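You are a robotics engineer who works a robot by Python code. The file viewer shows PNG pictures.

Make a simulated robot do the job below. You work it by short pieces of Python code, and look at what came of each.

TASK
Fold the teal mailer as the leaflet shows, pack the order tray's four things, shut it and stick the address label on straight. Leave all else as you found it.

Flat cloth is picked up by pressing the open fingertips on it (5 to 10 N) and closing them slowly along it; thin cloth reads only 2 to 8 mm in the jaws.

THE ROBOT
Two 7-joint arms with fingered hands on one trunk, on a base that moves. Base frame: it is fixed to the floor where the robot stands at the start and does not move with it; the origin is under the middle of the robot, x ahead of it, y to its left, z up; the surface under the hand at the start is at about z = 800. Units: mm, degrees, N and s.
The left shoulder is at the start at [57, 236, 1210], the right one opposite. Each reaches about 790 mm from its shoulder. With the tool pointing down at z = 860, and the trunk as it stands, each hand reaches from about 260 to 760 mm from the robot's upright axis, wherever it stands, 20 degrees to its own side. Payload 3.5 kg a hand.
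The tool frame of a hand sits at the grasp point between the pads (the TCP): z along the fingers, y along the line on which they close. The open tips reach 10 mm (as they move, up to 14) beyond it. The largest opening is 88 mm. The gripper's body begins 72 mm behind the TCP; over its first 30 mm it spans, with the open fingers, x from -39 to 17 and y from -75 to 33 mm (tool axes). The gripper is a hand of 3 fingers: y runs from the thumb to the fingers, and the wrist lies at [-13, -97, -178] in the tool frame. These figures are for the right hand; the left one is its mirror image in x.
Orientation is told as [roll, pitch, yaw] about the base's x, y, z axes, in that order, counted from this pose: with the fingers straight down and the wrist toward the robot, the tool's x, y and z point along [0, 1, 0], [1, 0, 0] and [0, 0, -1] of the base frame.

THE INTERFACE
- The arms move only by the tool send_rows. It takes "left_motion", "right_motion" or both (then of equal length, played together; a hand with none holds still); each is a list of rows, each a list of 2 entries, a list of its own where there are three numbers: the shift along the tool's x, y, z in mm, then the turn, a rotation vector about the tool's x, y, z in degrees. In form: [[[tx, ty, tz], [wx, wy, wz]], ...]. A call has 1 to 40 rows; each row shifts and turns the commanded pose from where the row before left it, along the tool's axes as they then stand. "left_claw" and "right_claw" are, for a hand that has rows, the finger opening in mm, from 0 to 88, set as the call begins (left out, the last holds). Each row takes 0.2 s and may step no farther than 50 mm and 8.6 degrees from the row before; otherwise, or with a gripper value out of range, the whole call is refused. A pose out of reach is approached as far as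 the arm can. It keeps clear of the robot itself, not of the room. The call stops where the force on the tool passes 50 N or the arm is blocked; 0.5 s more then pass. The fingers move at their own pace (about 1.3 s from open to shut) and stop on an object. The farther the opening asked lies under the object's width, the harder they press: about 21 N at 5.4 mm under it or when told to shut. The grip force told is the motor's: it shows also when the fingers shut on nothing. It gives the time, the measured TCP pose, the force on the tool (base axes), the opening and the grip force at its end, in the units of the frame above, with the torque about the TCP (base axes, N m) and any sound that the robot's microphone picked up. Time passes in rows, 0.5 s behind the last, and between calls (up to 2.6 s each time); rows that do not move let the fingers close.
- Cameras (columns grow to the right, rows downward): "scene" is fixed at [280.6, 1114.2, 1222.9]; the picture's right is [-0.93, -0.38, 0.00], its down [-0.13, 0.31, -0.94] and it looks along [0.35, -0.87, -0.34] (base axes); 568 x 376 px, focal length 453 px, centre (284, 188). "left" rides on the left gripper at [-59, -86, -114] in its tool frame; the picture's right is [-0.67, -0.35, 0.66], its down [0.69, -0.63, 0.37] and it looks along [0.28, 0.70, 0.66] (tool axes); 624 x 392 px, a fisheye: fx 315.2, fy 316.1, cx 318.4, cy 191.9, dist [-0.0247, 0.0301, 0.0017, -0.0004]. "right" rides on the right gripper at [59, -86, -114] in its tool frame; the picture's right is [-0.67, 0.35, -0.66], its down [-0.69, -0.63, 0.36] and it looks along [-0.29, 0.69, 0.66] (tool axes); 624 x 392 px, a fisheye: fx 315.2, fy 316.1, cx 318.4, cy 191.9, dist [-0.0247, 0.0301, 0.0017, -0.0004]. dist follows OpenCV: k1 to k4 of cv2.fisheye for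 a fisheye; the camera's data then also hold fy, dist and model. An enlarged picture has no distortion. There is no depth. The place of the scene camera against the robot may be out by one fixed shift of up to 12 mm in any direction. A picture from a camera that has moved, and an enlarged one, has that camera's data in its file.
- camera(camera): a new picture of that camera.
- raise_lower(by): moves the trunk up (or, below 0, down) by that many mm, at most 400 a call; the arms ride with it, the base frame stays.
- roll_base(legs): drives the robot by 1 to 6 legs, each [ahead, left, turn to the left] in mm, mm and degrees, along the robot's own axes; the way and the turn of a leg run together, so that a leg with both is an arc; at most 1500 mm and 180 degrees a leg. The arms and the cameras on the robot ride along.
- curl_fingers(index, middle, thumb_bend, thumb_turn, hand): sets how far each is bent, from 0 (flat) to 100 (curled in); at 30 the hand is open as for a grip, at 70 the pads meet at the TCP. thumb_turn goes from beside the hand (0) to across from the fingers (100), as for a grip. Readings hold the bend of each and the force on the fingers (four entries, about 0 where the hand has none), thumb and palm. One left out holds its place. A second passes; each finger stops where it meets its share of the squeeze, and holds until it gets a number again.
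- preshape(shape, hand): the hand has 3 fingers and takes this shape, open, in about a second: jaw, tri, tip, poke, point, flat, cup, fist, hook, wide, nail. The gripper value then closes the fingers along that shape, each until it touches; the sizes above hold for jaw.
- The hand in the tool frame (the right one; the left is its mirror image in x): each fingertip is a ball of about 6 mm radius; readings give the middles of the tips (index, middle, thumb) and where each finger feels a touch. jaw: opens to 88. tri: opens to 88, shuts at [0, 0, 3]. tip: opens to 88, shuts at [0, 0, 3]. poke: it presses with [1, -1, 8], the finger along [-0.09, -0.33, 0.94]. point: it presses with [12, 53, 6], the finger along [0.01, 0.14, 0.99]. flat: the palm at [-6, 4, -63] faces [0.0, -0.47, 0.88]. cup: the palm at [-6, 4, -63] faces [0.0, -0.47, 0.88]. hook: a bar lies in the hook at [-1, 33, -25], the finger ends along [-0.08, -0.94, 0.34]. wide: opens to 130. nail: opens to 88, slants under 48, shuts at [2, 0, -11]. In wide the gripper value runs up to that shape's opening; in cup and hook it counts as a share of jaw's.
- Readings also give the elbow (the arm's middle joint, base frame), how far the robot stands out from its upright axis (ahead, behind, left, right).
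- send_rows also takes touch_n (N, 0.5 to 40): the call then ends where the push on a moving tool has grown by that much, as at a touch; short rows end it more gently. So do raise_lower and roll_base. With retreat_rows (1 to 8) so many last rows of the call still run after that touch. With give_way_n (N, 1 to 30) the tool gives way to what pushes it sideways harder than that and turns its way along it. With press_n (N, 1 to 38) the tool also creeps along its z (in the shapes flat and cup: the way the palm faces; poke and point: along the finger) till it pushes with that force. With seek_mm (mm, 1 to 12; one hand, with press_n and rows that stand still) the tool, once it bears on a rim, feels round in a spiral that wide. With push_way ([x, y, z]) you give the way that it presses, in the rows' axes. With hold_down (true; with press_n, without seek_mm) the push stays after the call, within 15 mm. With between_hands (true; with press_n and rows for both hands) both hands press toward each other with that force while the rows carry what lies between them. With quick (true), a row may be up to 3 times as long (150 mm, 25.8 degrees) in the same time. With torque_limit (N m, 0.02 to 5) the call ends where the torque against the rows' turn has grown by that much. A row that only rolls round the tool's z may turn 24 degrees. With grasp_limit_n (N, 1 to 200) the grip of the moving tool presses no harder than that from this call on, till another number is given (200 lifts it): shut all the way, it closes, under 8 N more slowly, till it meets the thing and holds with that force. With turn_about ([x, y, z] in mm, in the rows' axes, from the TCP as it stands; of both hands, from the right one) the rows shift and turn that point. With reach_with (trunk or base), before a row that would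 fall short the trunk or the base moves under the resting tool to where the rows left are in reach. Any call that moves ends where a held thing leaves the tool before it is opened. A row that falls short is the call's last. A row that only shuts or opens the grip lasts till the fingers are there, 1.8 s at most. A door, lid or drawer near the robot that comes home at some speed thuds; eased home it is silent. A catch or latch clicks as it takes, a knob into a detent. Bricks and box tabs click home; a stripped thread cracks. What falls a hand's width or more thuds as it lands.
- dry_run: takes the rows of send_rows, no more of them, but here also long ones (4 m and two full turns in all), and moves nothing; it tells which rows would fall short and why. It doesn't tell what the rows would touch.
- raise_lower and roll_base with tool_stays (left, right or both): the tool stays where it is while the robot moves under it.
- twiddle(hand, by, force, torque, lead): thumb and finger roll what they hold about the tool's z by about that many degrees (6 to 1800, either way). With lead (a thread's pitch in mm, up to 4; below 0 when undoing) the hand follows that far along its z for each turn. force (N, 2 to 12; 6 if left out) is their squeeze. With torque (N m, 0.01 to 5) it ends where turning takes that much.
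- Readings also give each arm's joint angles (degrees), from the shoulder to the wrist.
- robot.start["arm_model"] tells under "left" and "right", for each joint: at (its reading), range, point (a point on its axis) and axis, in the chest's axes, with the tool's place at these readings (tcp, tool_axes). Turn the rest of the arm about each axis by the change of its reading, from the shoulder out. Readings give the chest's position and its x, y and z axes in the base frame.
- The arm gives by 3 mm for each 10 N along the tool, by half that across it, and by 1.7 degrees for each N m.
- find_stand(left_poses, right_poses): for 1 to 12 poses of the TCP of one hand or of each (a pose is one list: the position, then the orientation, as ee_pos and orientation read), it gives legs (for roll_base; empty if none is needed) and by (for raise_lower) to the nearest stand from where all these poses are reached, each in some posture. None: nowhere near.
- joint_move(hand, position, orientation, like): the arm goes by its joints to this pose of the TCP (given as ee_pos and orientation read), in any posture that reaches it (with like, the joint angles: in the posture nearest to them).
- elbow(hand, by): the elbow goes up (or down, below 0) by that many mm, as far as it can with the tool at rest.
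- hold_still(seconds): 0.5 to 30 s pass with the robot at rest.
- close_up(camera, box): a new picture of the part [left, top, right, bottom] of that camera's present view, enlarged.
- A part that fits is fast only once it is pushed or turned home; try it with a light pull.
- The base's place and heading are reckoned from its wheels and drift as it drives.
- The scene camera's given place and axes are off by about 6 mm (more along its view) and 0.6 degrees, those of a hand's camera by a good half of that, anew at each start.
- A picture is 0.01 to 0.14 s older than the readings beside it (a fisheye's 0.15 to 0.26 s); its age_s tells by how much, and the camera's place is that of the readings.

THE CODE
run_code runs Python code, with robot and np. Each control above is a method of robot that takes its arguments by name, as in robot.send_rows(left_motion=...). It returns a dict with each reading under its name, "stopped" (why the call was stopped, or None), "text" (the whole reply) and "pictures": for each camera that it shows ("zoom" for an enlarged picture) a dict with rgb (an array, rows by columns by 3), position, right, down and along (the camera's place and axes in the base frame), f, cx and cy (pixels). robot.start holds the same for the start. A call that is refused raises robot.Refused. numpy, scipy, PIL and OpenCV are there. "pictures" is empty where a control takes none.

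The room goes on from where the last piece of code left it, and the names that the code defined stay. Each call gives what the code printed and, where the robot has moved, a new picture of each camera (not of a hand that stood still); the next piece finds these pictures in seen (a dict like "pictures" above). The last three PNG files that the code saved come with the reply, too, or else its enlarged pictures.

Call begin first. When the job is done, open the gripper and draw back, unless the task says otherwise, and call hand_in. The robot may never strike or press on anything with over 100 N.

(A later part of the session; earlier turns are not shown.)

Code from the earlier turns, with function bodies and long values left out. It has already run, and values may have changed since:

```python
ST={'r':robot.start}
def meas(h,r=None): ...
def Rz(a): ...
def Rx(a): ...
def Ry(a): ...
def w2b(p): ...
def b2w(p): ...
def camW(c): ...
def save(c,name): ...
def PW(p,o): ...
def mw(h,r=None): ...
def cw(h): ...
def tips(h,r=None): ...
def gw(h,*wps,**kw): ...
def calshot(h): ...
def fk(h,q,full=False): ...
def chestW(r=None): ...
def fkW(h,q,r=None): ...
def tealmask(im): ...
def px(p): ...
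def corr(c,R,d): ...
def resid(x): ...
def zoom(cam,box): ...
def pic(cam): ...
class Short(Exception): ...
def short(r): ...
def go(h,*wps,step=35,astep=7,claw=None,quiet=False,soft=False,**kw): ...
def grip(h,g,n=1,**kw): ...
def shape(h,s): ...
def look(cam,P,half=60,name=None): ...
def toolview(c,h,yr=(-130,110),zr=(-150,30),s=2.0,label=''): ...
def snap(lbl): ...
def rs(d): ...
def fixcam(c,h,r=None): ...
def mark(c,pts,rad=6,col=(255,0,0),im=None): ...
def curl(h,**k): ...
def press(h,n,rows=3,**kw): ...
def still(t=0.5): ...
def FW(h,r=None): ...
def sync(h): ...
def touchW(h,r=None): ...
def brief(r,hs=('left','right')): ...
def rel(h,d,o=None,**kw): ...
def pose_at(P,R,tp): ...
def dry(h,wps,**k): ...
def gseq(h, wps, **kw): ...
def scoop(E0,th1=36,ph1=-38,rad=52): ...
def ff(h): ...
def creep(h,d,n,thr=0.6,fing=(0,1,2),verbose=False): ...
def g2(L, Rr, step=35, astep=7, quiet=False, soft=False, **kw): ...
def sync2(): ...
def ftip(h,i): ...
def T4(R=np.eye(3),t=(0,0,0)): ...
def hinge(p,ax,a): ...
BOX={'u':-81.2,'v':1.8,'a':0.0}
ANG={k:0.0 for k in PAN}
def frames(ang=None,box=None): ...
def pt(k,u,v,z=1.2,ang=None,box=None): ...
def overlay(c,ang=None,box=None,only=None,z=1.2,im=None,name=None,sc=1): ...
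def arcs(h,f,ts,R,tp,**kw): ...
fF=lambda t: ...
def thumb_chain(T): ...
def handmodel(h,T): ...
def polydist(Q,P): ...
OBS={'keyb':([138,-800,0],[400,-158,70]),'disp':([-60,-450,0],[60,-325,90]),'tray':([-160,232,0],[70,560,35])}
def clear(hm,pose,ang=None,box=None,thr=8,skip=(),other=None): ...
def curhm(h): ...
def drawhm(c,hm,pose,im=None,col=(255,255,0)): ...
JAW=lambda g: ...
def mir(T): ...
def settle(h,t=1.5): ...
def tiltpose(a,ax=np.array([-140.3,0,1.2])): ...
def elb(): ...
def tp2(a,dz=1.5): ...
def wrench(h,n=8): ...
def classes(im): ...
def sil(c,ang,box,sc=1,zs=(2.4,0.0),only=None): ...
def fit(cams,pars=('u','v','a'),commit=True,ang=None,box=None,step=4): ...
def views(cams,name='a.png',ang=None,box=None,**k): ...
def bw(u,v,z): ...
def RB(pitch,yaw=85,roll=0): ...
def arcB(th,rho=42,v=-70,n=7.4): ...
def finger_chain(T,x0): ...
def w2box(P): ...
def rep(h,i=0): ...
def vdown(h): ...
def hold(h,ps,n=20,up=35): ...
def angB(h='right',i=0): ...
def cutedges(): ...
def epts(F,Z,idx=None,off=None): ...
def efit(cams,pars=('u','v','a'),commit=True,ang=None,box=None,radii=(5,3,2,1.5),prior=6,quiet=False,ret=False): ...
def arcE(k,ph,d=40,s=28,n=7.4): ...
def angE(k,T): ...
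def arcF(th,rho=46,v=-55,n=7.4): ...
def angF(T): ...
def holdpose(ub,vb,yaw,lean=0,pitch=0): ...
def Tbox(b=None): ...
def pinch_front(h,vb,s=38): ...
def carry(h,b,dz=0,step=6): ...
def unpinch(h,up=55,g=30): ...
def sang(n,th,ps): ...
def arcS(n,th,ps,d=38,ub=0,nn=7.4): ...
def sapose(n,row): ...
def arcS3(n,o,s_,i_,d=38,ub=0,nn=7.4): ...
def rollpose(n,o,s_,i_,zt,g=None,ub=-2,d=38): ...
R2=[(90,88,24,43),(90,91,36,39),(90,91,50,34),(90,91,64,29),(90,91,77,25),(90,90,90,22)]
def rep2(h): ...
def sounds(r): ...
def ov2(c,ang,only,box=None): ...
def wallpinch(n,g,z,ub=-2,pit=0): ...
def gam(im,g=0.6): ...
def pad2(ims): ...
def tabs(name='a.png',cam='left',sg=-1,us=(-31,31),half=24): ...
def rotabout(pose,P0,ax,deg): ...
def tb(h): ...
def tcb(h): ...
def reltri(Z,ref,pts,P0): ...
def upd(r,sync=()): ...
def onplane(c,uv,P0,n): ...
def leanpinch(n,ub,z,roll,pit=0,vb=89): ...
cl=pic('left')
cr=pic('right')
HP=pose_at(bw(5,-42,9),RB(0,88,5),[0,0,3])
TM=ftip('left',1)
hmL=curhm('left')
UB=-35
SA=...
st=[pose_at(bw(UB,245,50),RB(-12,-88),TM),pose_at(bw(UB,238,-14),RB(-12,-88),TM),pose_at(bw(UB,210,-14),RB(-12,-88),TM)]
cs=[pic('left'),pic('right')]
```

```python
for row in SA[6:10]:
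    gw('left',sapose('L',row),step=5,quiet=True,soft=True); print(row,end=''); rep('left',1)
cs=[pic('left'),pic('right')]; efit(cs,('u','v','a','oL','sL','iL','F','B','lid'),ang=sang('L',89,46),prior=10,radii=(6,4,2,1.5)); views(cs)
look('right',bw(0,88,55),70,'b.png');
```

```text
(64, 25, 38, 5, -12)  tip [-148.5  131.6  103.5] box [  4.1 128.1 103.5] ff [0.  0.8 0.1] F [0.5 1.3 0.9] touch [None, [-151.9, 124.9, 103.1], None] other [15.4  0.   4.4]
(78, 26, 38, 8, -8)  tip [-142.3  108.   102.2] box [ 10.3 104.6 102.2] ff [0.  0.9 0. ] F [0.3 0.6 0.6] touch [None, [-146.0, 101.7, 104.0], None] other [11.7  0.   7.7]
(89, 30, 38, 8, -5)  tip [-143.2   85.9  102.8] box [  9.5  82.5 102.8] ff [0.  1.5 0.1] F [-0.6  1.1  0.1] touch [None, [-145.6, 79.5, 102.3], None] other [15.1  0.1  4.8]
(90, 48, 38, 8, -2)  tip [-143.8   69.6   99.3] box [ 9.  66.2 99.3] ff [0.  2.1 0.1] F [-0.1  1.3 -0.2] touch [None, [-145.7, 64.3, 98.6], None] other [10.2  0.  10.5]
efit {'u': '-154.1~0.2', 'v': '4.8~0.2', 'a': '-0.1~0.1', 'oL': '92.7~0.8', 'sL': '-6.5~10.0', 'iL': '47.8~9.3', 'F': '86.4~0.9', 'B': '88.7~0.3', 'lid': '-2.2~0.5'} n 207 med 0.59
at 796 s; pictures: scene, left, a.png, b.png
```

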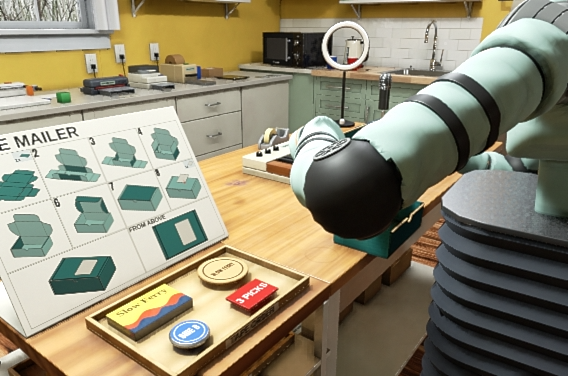

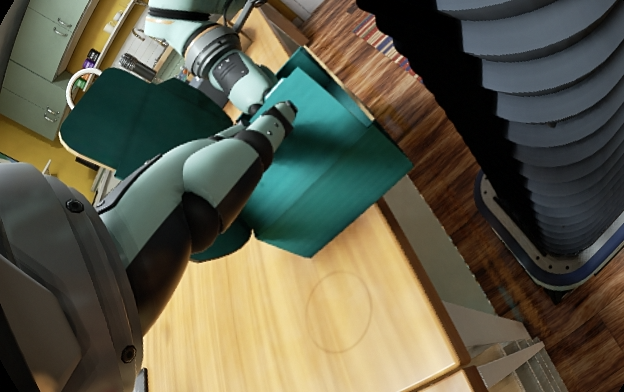

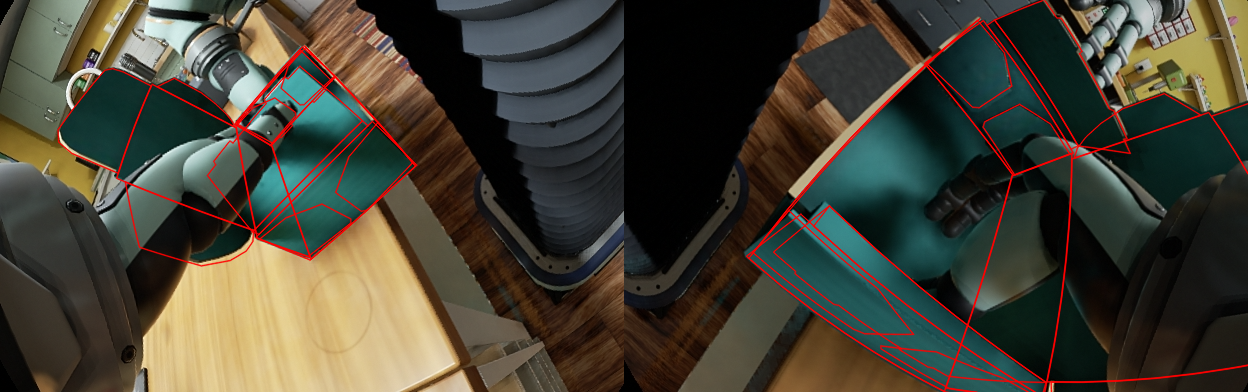

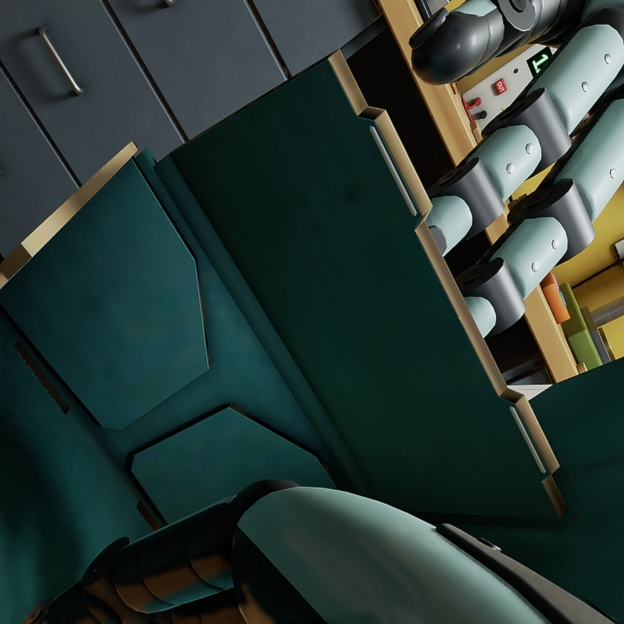

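```python
BOX.update({'u':-153.8,'v':3.6,'a':-0.3})
for row in SA[10:]+[(90,110,38,8,8)]:
    gw('left',sapose('L',row),step=4,quiet=True,soft=True); print(row,end=''); rep('left',1)
look('right',bw(0,70,50),70,'b.png')
for row in[(90,95,38,8,6),(90,80,38,8,3),(88,64,38,8,0),(80,55,38,8,-2),(70,48,38,8,-4),(60,42,38,8,-4),(50,38,38,8,-4),(42,32,38,8,-4)]:
    gw('left',sapose('L',row),step=6,quiet=True,soft=True); print(row,ff('left'))
    if ff('left').max()<0.15 and row[0]<75: break
rel('left',[0,45,10],soft=True,quiet=True); rel('left',[0,10,50],soft=True,quiet=True)
shape('left','jaw'); settle('left',1.5); gw('left',([-160,200,130],[0,5,-65]),quiet=True); still()
cs=[pic('left'),pic('right')]; fit(cs,('oL','sL'),ang={'oL':58,'sL':45,'iL':0}); efit(cs,('u','v','a','oL','sL','iL','F','B'),prior=10,radii=(8,4,2,1.5)); views(cs)
```

```text
(90, 66, 38, 8, 0)  tip [-145.2   61.    90.7] box [ 8.3 57.5 90.7] ff [0.  2.3 0. ] F [1.2 1.5 2.5] touch [None, [-145.1, 58.5, 87.0], None] other [14.6  0.   5.1]
(90, 84, 38, 8, 3)  tip [-145.7   53.6   76.3] box [ 7.9 50.1 76.3] ff [0.1 2.3 0. ] F [0.5 0.2 2.7] touch [None, [-144.4, 53.5, 73.0], None] other [10.8  0.1  8.3]
(90, 100, 38, 8, 6)  tip [-144.4   54.3   65.9] box [ 9.1 50.7 65.9] ff [0. 2. 0.] F [ 0.7 -0.3  2.1] touch [None, [-145.3, 54.4, 60.3], None] other [16.3  0.   3.9]
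(90, 110, 38, 8, 8)  tip [-145.8   52.4   57.3] box [ 7.7 48.8 57.3] ff [0.1 2.  0. ] F [ 0.4 -0.2  2.4] touch [None, [-144.8, 53.7, 54.1], None] other [13.1  0.1  6.5]
(90, 95, 38, 8, 6) [0.1 1.1 0.1]
(90, 80, 38, 8, 3) [0.1 1.  0. ]
(88, 64, 38, 8, 0) [0.  0.3 0.1]
(80, 55, 38, 8, -2) [0.  0.3 0. ]
(70, 48, 38, 8, -4) [0.1 0.  0. ]
left jaw [[-4.7, 51.8, 0.9], [8.6, 51.2, 2.2], [-8.9, -42.5, 3.5]] [29.0, 29.0, 33.0, 88.0] 81.9
left [[-4.9, 48.8, 2.1], [8.8, 49.6, 4.3], [0.2, -49.9, 1.0]] [30.0, 30.0, 30.0, 97.0] 86.8
fit {'oL': 65.9, 'sL': 63.2}
efit {'u': '-154.6~0.1', 'v': '5.1~0.2', 'a': '-0.8~0.1', 'oL': '68.3~0.3', 'sL': '56.4~6.1', 'iL': '2.9~6.8', 'F': '88.9~0.6', 'B': '88.9~0.1'} n 172 med 0.55
at 812 s; pictures: scene, left, b.png, a.png
```

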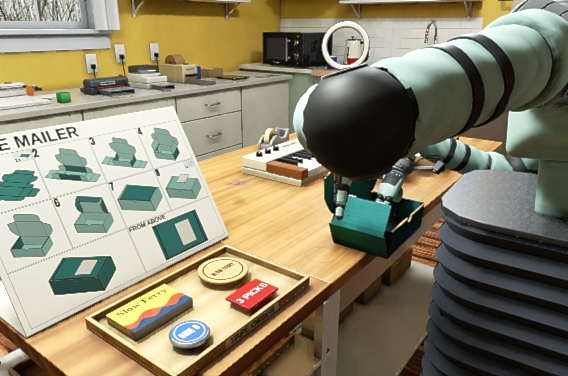

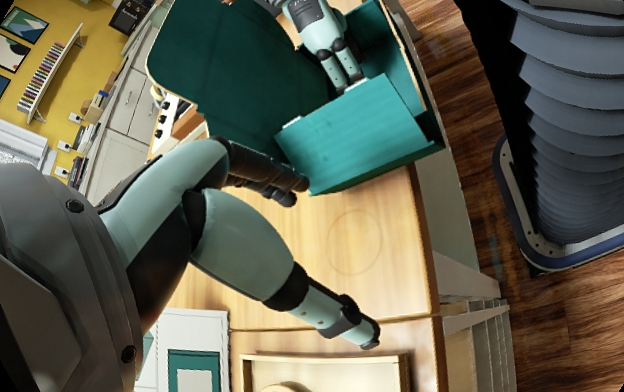

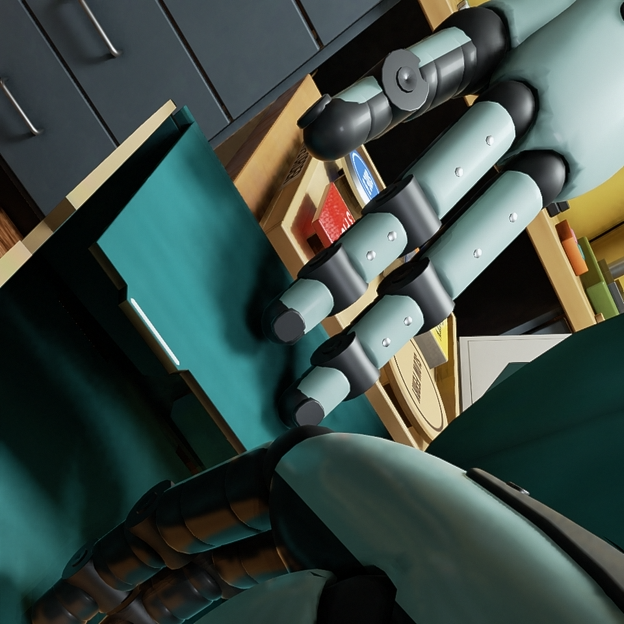

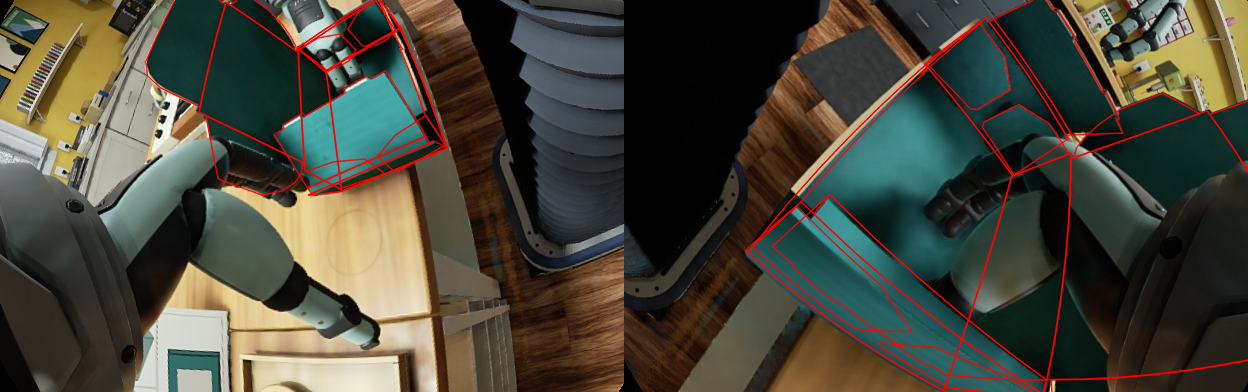

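```python
BOX.update({'u':-154.0,'v':4.2,'a':-0.5}); ANG['F']=86
R1L=[(68,58,2,23,45),(78,65,8,23,45),(86,71,13,23,45),(90,77,17,23,45)]
UBL=-9
for row in R1L+R2:
    ps,g,pit=rollpose('L',*row,ub=UBL); print(row,round(g,1),round(pit,1),clear(handmodel('left',JAW(g)),ps,dict(zip(('oL','sL','iL'),row[:3])),thr=7,other=(curhm('right'),mw('right'))))
ps0=rollpose('L',*R1L[0],ub=UBL)[0]
dry('left',[(ps0[0]+[0,25,20],ps0[1])]+[rollpose('L',*r,ub=UBL)[0] for r in R1L+R2]);
```

```text
(68, 58, 2, 23, 45) 45.0 -23.0 {'midtip-iL': 0.0, 'idxtip-iL': 0.0, 'mid-iL': 2.1}
(78, 65, 8, 23, 45) 45.0 -23.0 {'midtip-iL': 0.0, 'idxtip-iL': 0.0}
(86, 71, 13, 23, 45) 45.0 -23.0 {'thumbtip-feL': 6.5, 'thumbtip-oL': 3.8, 'thumbtip-sL': 5.8, 'midtip-iL': 0.0, 'idxtip-iL': 0.0}
(90, 77, 17, 23, 45) 45.0 -23.0 {'thumbtip-feL': -4.4, 'thumbtip-oL': 0.8, 'midtip-iL': 0.0, 'idxtip-iL': 0.0}
(90, 88, 24, 43) 40.9 -11.0 {'thumbtip-feL': -4.8, 'thumbtip-oL': 0.4, 'midtip-iL': 0.0, 'idxtip-iL': 0.0}
(90, 91, 36, 39) 36.9 -4.8 {'thumb-feL': 6.7, 'thumbtip-feL': -4.9, 'thumb-oL': 6.6, 'thumbtip-oL': 0.3, 'midtip-iL': 0.1, 'idxtip-iL': 0.1}
(90, 91, 50, 34) 31.6 -1.6 {'thumb-feL': 3.2, 'thumbtip-feL': -4.9, 'thumb-oL': 6.0, 'thumbtip-oL': 0.2, 'midtip-iL': 0.1, 'idxtip-iL': 0.1}
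(90, 91, 64, 29) 24.7 0.4 {'thumb-feL': 0.9, 'thumbtip-feL': -4.9, 'thumb-oL': 5.8, 'thumbtip-oL': 0.2, 'idx-iL': 6.7, 'midtip-iL': 0.1, 'idxtip-iL': 0.1}
(90, 91, 77, 25) 17.0 1.1 {'thumb-feL': 0.5, 'thumbtip-feL': -4.8, 'thumb-oL': 5.6, 'thumbtip-oL': 0.2, 'idx-iL': 5.0, 'midtip-iL': 0.2, 'idxtip-iL': 0.2}
(90, 90, 90, 22) 9.3 -0.5 {'thumb-feL': 0.7, 'thumbtip-feL': -4.8, 'thumb-oL': 5.8, 'midtip-oL': 6.7, 'idxtip-oL': 6.7, 'thumbtip-oL': 0.2, 'idx-iL': 2.9, 'midtip-iL': 0.2, 'idxtip-iL': 0.2, 'thumbtip-iL': 6.7}
17 every row is in reach
left fingertips at the last pose, as now bent (base frame): [[409.0, 239.0, 824.0], [423.0, 235.0, 822.0], [437.0, 334.0, 824.0]]
at 812 s; pictures: scene
```

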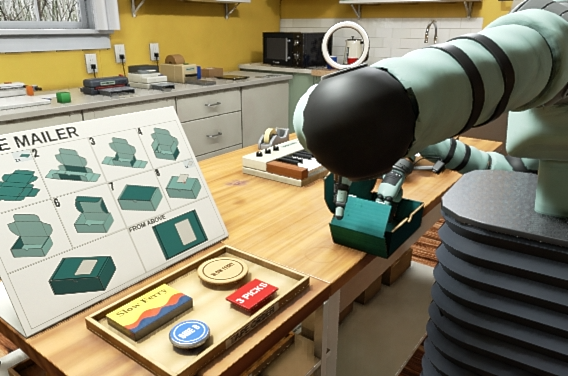

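```python
grip('left',45,n=3,grasp_limit_n=15); settle('left',0.5)
gw('left',(ps0[0]+[0,25,20],ps0[1]),quiet=True); sync('left')
for row in R1L:
    gw('left',rollpose('L',*row,ub=UBL)[0],step=6,quiet=True,soft=True); print(row,end=''); rep2('left')
for row in R2[:4]:
    ps,g,_=rollpose('L',*row,ub=UBL); gw('left',ps,step=5,astep=4,quiet=True,soft=True,claw=round(g,1)); print(row,end=''); rep2('left')
ANG.update({'feL':90,'beL':90})
cs=[pic('left'),pic('right')]; efit(cs,('u','v','a','oL','sL','iL','F','B'),ang={'oL':89,'sL':88,'iL':60},prior=8,radii=(6,4,2,1.5)); views(cs)
z=look('right',bw(-10,75,35),60); save(gam(z['rgb']),'b.png')
```

```text
left [[-4.9, 29.1, 3.1], [9.6, 27.2, 3.2], [0.4, -28.9, 2.0]] [49.0, 50.0, 51.0, 100.0] 44.5
(68, 58, 2, 23, 45)  tips(box) [-13.1  90.8  94.8] [ -8.  144.7  73.3] gap 44.4 ff [0.4 0.  0. ] F [-0.8  0.2  0.1]
(78, 65, 8, 23, 45)  tips(box) [-14.1  68.3  86.2] [ -9.  120.5  65.1] gap 44.6 ff [0.5 0.  0. ] F [ 0.2  0.2 -0.5]
(86, 71, 13, 23, 45)  tips(box) [-14.   52.6  75.9] [ -9.  104.8  54.8] gap 44.3 ff [0.1 1.2 0.1] F [0.5 0.8 0.3]
(90, 77, 17, 23, 45)  tips(box) [-15.2  47.   65.1] [-10.1  99.2  44. ] gap 45.1 ff [0.1 1.1 0. ] F [-0.9  0.2  0.5]
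(90, 88, 24, 43)  tips(box) [-14.2  49.8  52.7] [-8.9 98.5 45.3] gap 36.7 ff [0.1 1.2 1.6] F [-0.6  1.6  1.8]
(90, 91, 36, 39)  tips(box) [-16.3  49.1  43.5] [-11.8  98.6  39.5] gap 37.9 ff [0.7 1.6 0.2] F [1.6 0.2 2.3]
(90, 91, 50, 34)  tips(box) [-13.8  57.1  35.5] [-11.3  98.5  34.7] gap 32.7 ff [2.3 0.8 3.2] F [-0.1  1.1  3. ]
(90, 91, 64, 29)  tips(box) [-14.7  67.2  29.7] [-11.3  96.5  30.1] gap 24.1 ff [4.4 0.8 9.3] F [-0.6  3.7  3.2]
efit {'u': '-154.9~0.2', 'v': '6.5~0.2', 'a': '-0.7~0.1', 'oL': '96.4~0.8', 'sL': '102.3~7.4', 'iL': '52.4~6.5', 'F': '94.4~0.3', 'B': '88.4~0.1'} n 131 med 0.55
at 826 s; pictures: scene, left, a.png, b.png
```

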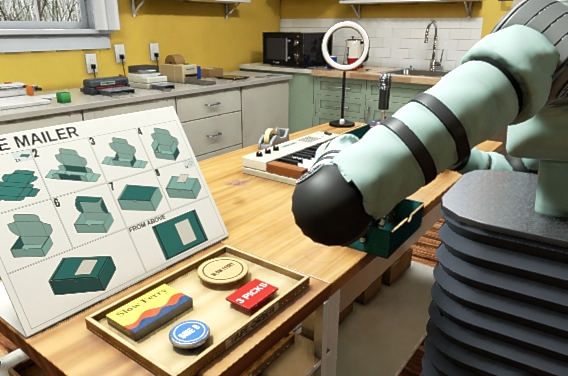

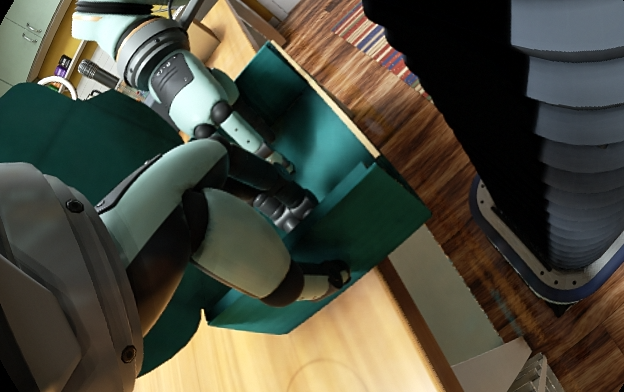

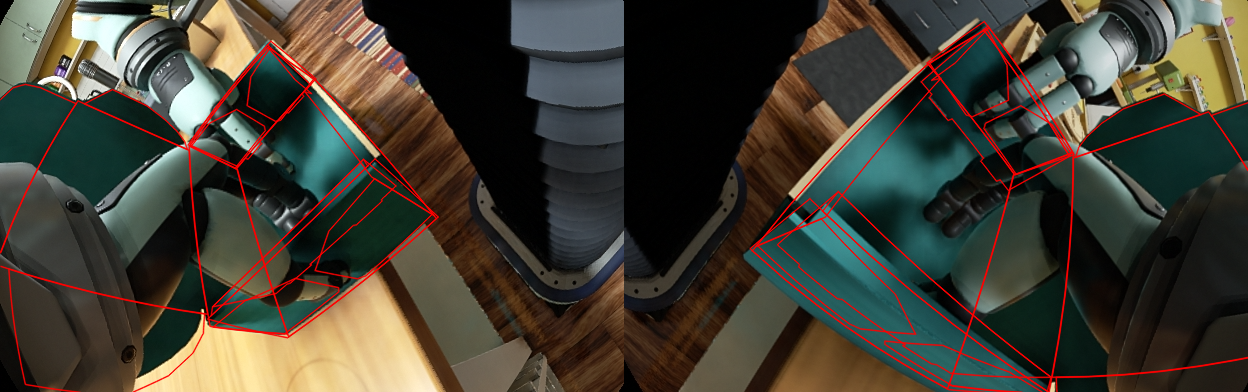

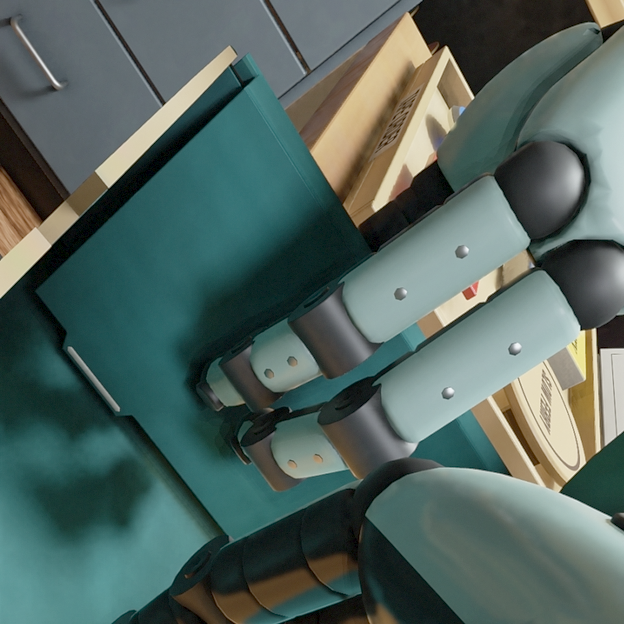

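```python
BOX.update({'u':-154.0,'v':4.2,'a':-0.5}); ANG.update({'F':86,'oL':91,'sL':92,'iL':55})
gw('left',wallpinch('L',34,26,ub=UBL),claw=34,step=4,soft=True,quiet=True); rep2('left')
gw('left',wallpinch('L',36,20,ub=UBL),claw=38,step=3,soft=True,quiet=True); rep2('left')
z0=look('right',bw(-25,72,12),35)
for g,z_ in ((30,18),(24,16.5),(18,15.5),(12,15)):
    gw('left',wallpinch('L',g+1,z_,ub=UBL),claw=g,step=2,soft=True,quiet=True,grasp_limit_n=20); print(g,end=''); rep2('left')
z=look('right',bw(-25,80,12),35); save(gam(pad2([z0['rgb'],z['rgb']])),'b.png')
```

```text
tips(box) [-15.4  56.   25.2] [-9.9 97.6 26.2] gap 31.4 ff [0.9 0.2 1.5] F [1.  1.3 1.5]
  tips(box) [-15.2  49.1  18.6] [ -9.7 101.1  18.5] gap 39.0 ff [0.6 0.3 0. ] F [-0.  -1.6  0.6]
30  tips(box) [-13.6  57.9  17.6] [-9.4 98.1 19.2] gap 31.7 ff [1.4 0.1 3.7] F [0.  2.1 0.7]
24  tips(box) [-14.9  66.5  17.4] [-8.5 98.3 19.2] gap 22.7 ff [4.2 1.8 6.2] F [-0.3  0.9  4. ]
18  tips(box) [-14.4  65.6  17.3] [-9.9 96.6 19.6] gap 22.0 ff [10.4  6.5 16. ] F [ 1.2 -0.4  3.3]
12  tips(box) [-13.8  68.7  16.5] [-9.1 96.5 17.4] gap 19.3 ff [11.9  6.3 15.5] F [ 2.4 -1.7  7.1]
at 832 s; pictures: scene, left, b.png
```

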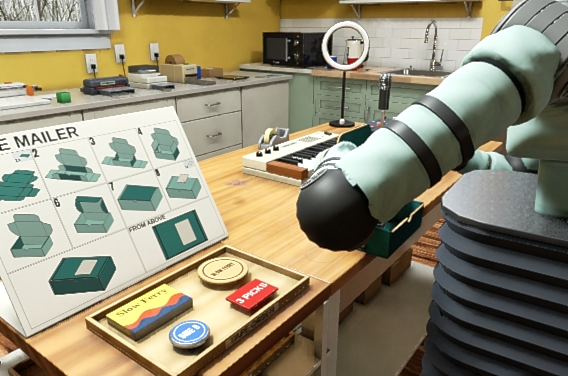

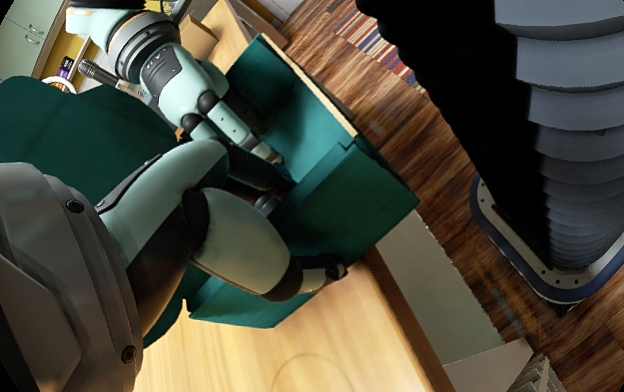

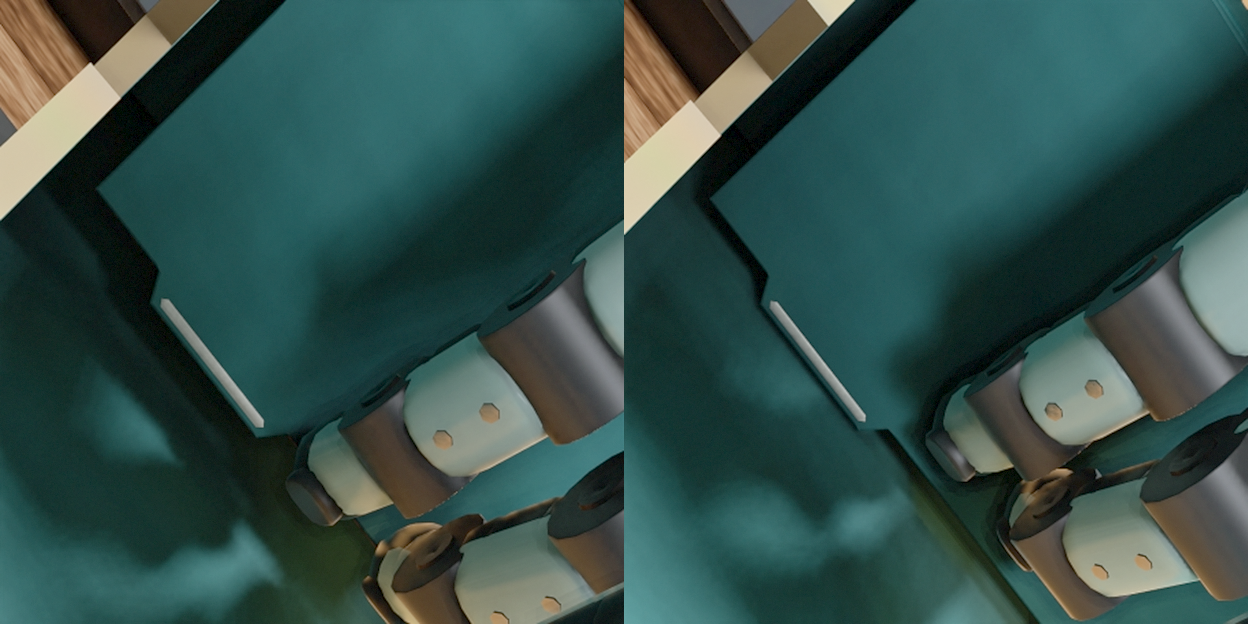

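```python
r=rel('left',[0,0,2.5],quiet=True,soft=True); rep2('left')
r=grip('left',0,n=5,grasp_limit_n=25); rep2('left')
for k in range(3):
    if ST['r']['left_finger_gap']<11.5: break
    p,R=cw('left'); q=rotabout((p,R),tips('left')[2],Rz(BOX['a'])@np.array([-1,0,0.]),3)
    r=gw('left',q,quiet=True,soft=True,astep=2); rep2('left')
z=look('right',bw(-25,80,12),35); save(gam(z['rgb']),'b.png')
```

```text
tips(box) [-15.8  76.6  16.3] [-10.8  97.1  18.2] gap 16.1 ff [ 8.2  3.4 13.7] F [1.9 2.1 0.4]
  tips(box) [-15.6  80.   17.7] [-9.4 94.9 18.7] gap 10.2 ff [ 8.4  4.1 16.6] F [ 1.9  4.1 -0. ]
at 837 s; pictures: scene, left, b.png
```

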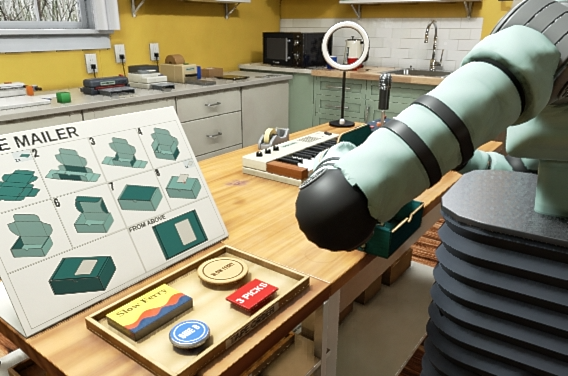

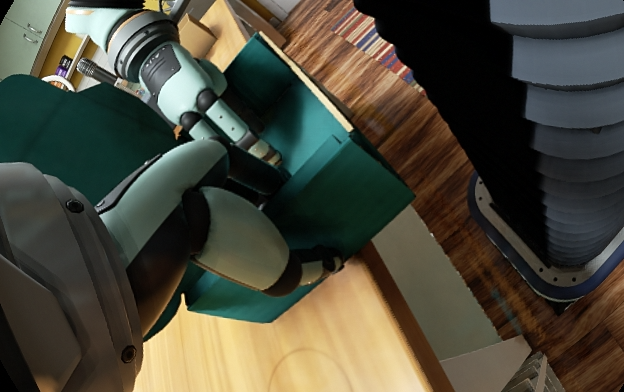

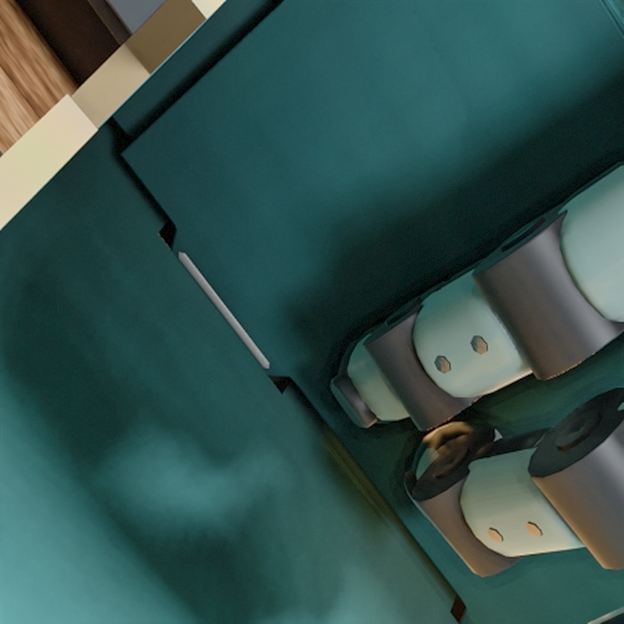

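```python
ANG.update({'oL':91,'sL':78,'iL':100})
r=grip('left',22,n=5); sync('left'); rep2('left')
z0=look('right',bw(-31,86,3),22)
cs=[pic('left'),pic('right')]; efit(cs,('u','v','a','B'),prior=3,radii=(3,2,1.5))
print(clear(handmodel('left',JAW(22)),leanpinch('L',32,20,46),thr=9,other=(curhm('right'),mw('right'))))
gw('left',leanpinch('L',-5,24,4),leanpinch('L',18,30,20),leanpinch('L',30,30,38),leanpinch('L',32,27,46),step=10,astep=5,quiet=True)
for z_ in (23,21,19.5,18,16.5):
    r=gw('left',leanpinch('L',32,z_,46),quiet=True,soft=True)
    print(z_,tb('left')[0],r['left_finger forces'],FW('left'))
    if FW('left')[2]>2.0: break
r=grip('left',0,n=6,grasp_limit_n=8); rep2('left'); print(r['left_finger forces'])
zl=look('right',bw(-31,86,3),22); save(gam(pad2([z0['rgb'],zl['rgb']])),'a.png')
```

```text
!! heard : click, click
  tips(box) [-15.2  69.9  16.4] [ -9.9 104.7  17.5] gap 22.4 ff [0. 0. 0.] F [-0.2  0.2  0.1]
efit {'u': '-154.7~0.1', 'v': '4.2~0.2', 'a': '-0.5~0.1', 'B': '88.5~0.1'} n 152 med 0.58
{'midtip-base': 5.0, 'palm-feL': 7.4, 'thumbtip-beL': 8.5, 'thenar-oL': 8.0, 'palm-oL': 5.0, 'thumbtip-oL': 6.6, 'thenar-sL': 8.9, 'palm-sL': 0.6, 'idx-iL': 6.9, 'midtip-iL': 5.0, 'palm-iL': 1.2, 'idxtip-iL': 5.2, 'midtip-table': 7.4}
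23 [27.6 72.1 18.4] [0.0, 0.0, 0.0, 0.0, 0.0, 0.0] [-0.2 -0.1  0.7]
21 [26.2 72.5 15.9] [0.0, 0.0, 0.0, 0.0, 0.0, 0.1] [-0.1  0.1 -0.2]
19.5 [27.9 71.3 15.6] [0.1, 0.0, 0.0, 0.0, 0.1, 0.4] [0.8 0.7 0.1]
18 [26.3 71.8 13.4] [0.0, 0.0, 0.1, 0.0, 0.1, 2.6] [ 0.3 -0.9  3. ]
  tips(box) [26.7 79.4 14.5] [29.2 95.4 17.9] gap 6.9 ff [5.5 3.2 6. ] F [-0.5 -2.2  2.3]
[5.5, 3.2, 0.1, 0.0, 6.0, 2.8]
at 847 s; pictures: scene, left, a.png
```

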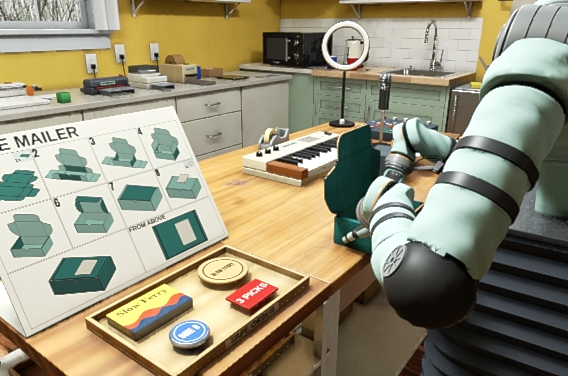

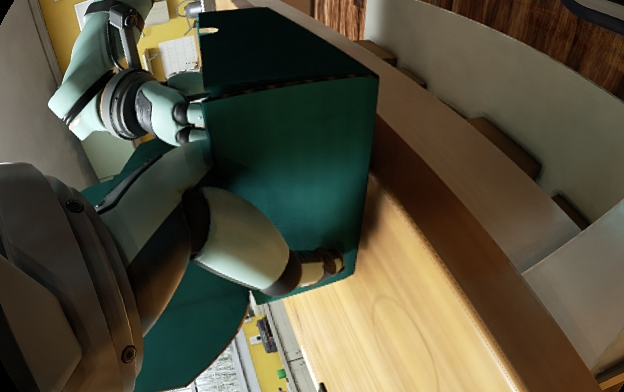

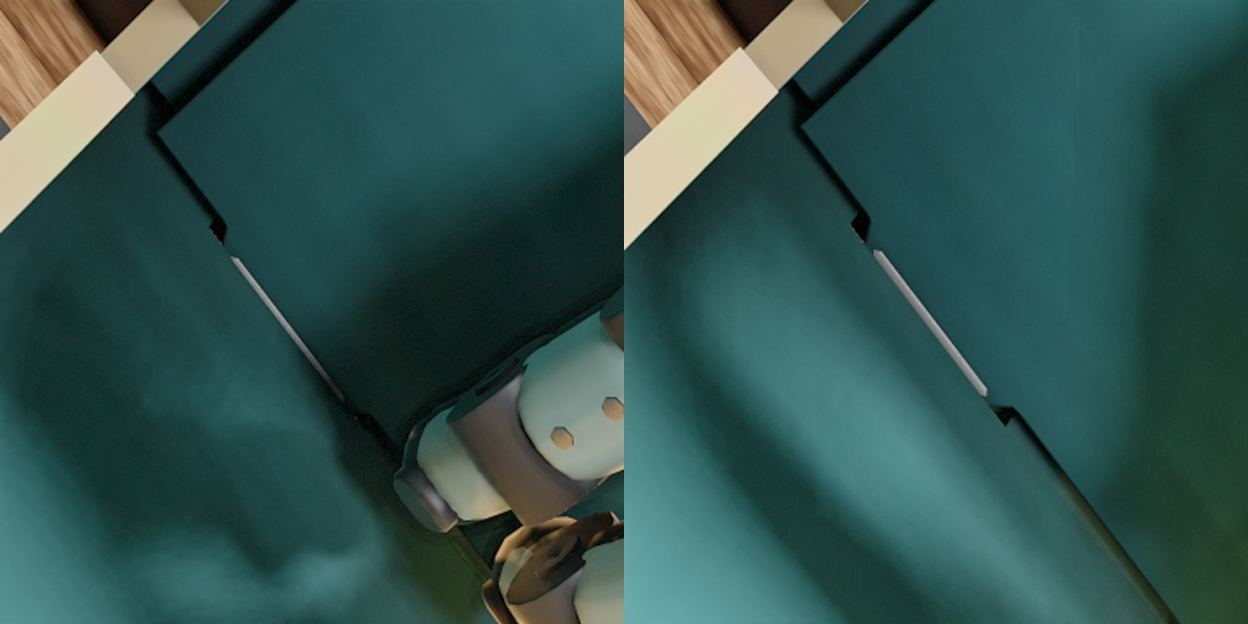

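```python
for i in range(3):
    r=rel('left',[0,0,-1.2],quiet=True,soft=True); print(r['left_finger forces'],FW('left'))
r=rel('left',[0,0,10],quiet=True,soft=True,step=3,claw=30); still(0.5); sync('left'); rep2('left')
gw('left',leanpinch('L',24,50,38),leanpinch('L',5,85,10),step=15,astep=6,quiet=True)
ANG.update({'sL':90,'iL':90})
still(0.5)
zL=look('right',bw(-31,86,3),20); zR=look('left',bw(-31,-86,3),20)
print(w2box(zL['position']),w2box(zR['position']))
save(gam(pad2([zL['rgb'],zR['rgb']]),0.5),'a.png')
```

```text
[5.1, 3.0, 0.0, 0.1, 6.3, 3.1] [ 0.8 -2.3  3.8]
[5.0, 2.9, 0.0, 0.0, 6.7, 4.5] [ 2.9 -1.3  5.6]
[5.7, 3.5, 0.1, 0.1, 6.2, 6.4] [ 0.4 -4.3  9.4]
  tips(box) [28.1 69.  21.2] [ 31.  110.3  25.2] gap 30.1 ff [0.1 0.  0. ] F [-0.1  0.1  0.2]
[ -66.1 -122.4  124.4] [-77.  178.7 192.5]
at 852 s; pictures: scene, left, a.png
```

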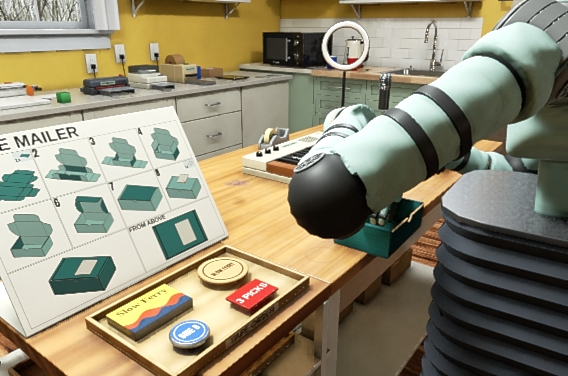

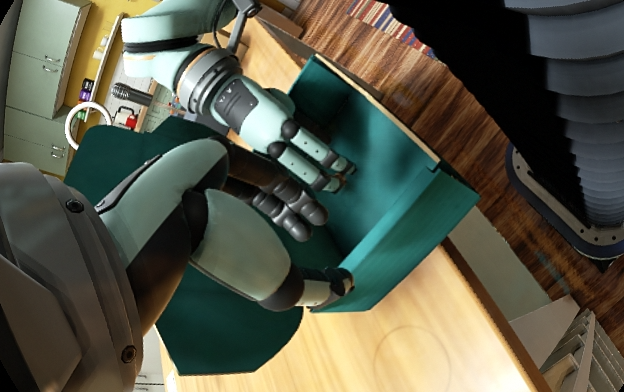

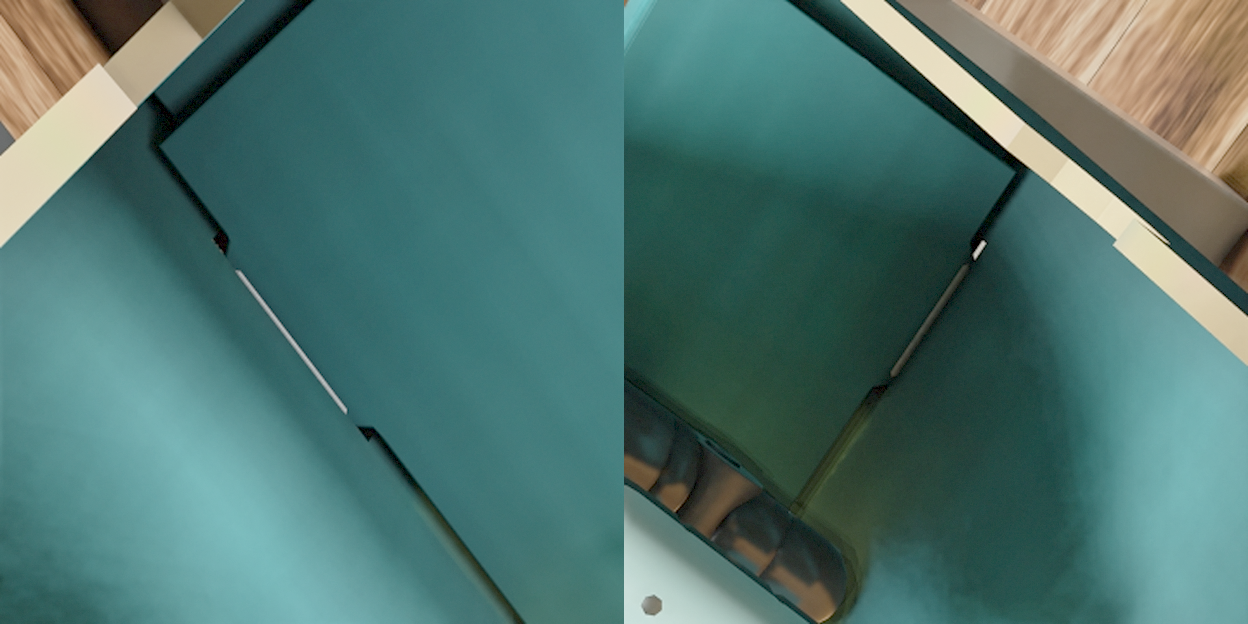

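```python
sync('right'); rel('right',[0,0,25],soft=True,step=10,quiet=True); sync('right'); rel('right',[-5,4,25],soft=True,step=10,quiet=True); sync('right')
gw('right',(np.r_[cw('right')[0][:2]+[-5,0],95],cw('right')[1]),([-130,-150,130],[0,0,70]),quiet=True)
sync('left'); gw('left',leanpinch('L',0,80,10),leanpinch('L',0,30,10),step=15,quiet=True)
r=grip('left',0,n=6,grasp_limit_n=8); rep2('left')
p,R=cw('left'); gw('left',(p+[105,0,0.5],R),step=8); rep2('left')
r=grip('left',34,n=4); sync('left'); rel('left',[-8,0,65],quiet=True,step=20)
BOX['u']+=105
still(0.5)
cs=[pic('left'),pic('right'),look('scene',[-50,0,80],150)]; efit(cs,('u','v','a','B','F','lid','oL','oR'),prior=4,radii=(5,3,2,1.5)); views(cs[:2],'a.png'); views(cs[2:],'b.png')
```

```text
tips(box) [-7.  82.8 29. ] [ -1.3 100.1  31.5] gap 4.0 ff [5.1 3.3 8.3] F [ 0.1 -0.   0.1]
t=865.7 l: p=[-48.8  94.6  33.9] o=[ 10.1   0.1 -90. ] F=[-0.6  0.1 -0.6] gap=2.3 ff=[4.5, 3.4, 0.0, 0.0, 7.9, 0.0] touch=[[-53.4, 92.0, 29.5], [-39.2, 91.7, 31.0], [-49.1, 99.5, 31.2]]
  tips(box) [101.3  83.5  28.8] [103.8 101.6  30.6] gap 2.3 ff [4.5 3.4 7.9] F [-0.6  0.1 -0.6]
efit {'u': '-50.1~0.2', 'v': '5.7~0.2', 'a': '-0.7~0.1', 'B': '88.0~0.4', 'F': '93.6~0.3', 'lid': '-1.6~0.6', 'oL': '89.0~0.4', 'oR': '93.6~0.8'} n 274 med 0.5
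at 874 s; pictures: scene, right, left, a.png, b.png
```

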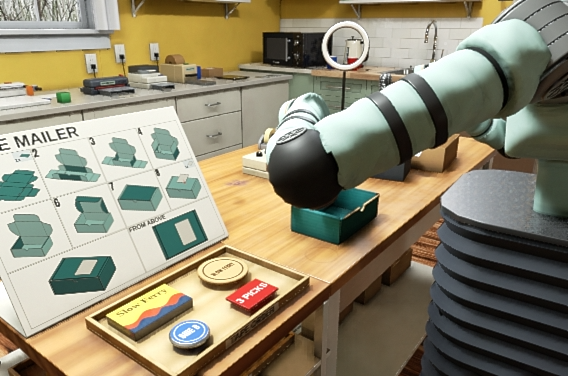

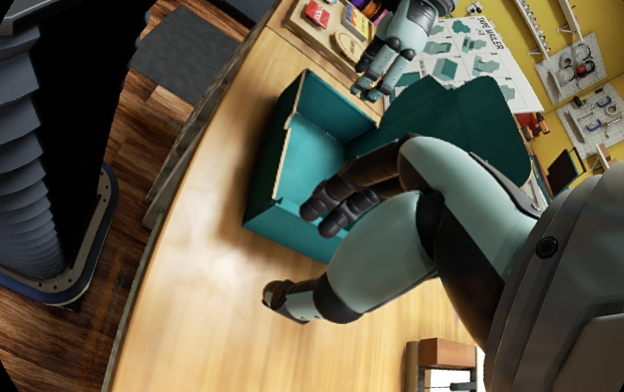

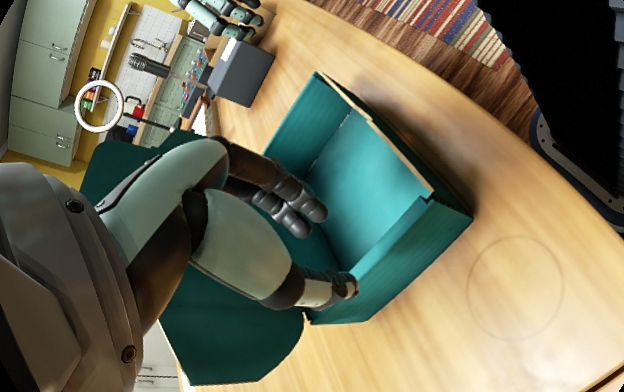

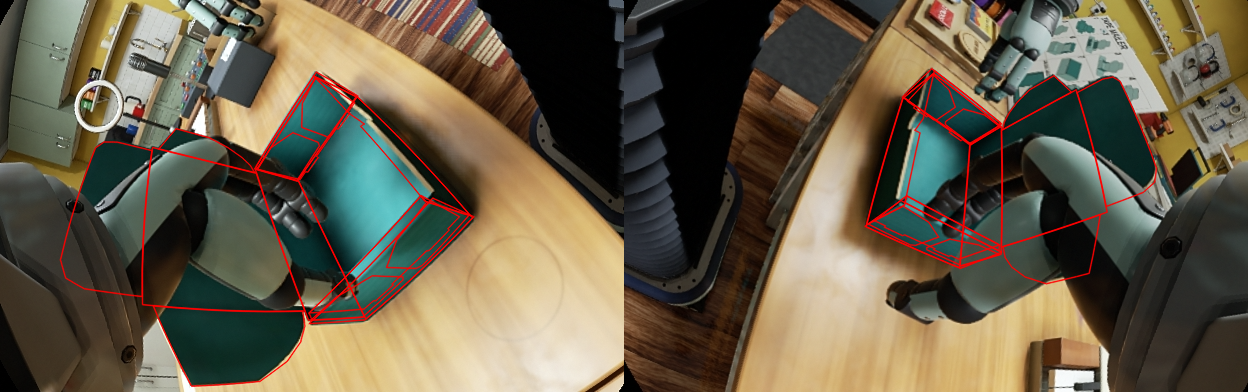

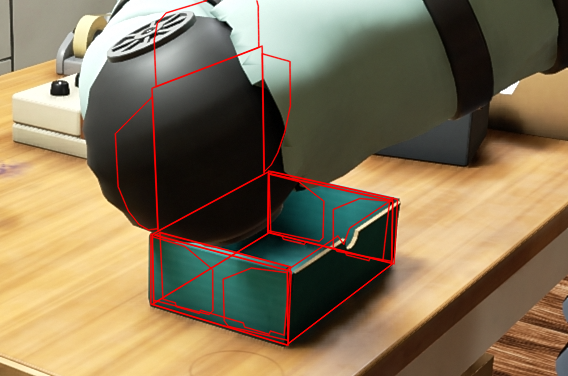

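```python
ANG.update({'F':86,'oR':92,'oL':90,'lid':0})
V=pose_at(bw(0,-15,40),RB(-10,-90,8),[0,0,3]); print(clear(handmodel('left',JAW(60)),V,thr=14,other=(curhm('right'),cw('right'))))
gw('right',([-110,-220,130],[0,0,70]),quiet=True)
gw('left',(V[0]+[0,30,55],V[1]),V,claw=60,quiet=True); still(0.5)
zR=[look('left',bw(u,-86,3),14) for u in (-31,)]
cl=pic('left')
print(w2box(cl['position']))
gw('left',(V[0]+[0,30,55],V[1]),([-90,220,130],[0,0,-70]),quiet=True)
V2=pose_at(bw(0,15,40),RB(-10,90,8),[0,0,3])
gw('right',(V2[0]+[0,-30,55],V2[1]),V2,claw=60,quiet=True); still(0.5)
zL=[look('right',bw(u,86,3),14) for u in (-31,)]
save(gam(pad2([zR[0]['rgb'],zL[0]['rgb']]),0.5),'a.png')
```

```text
{}
[-77.6  97.9 129.6]
at 883 s; pictures: scene, right, left, a.png
```

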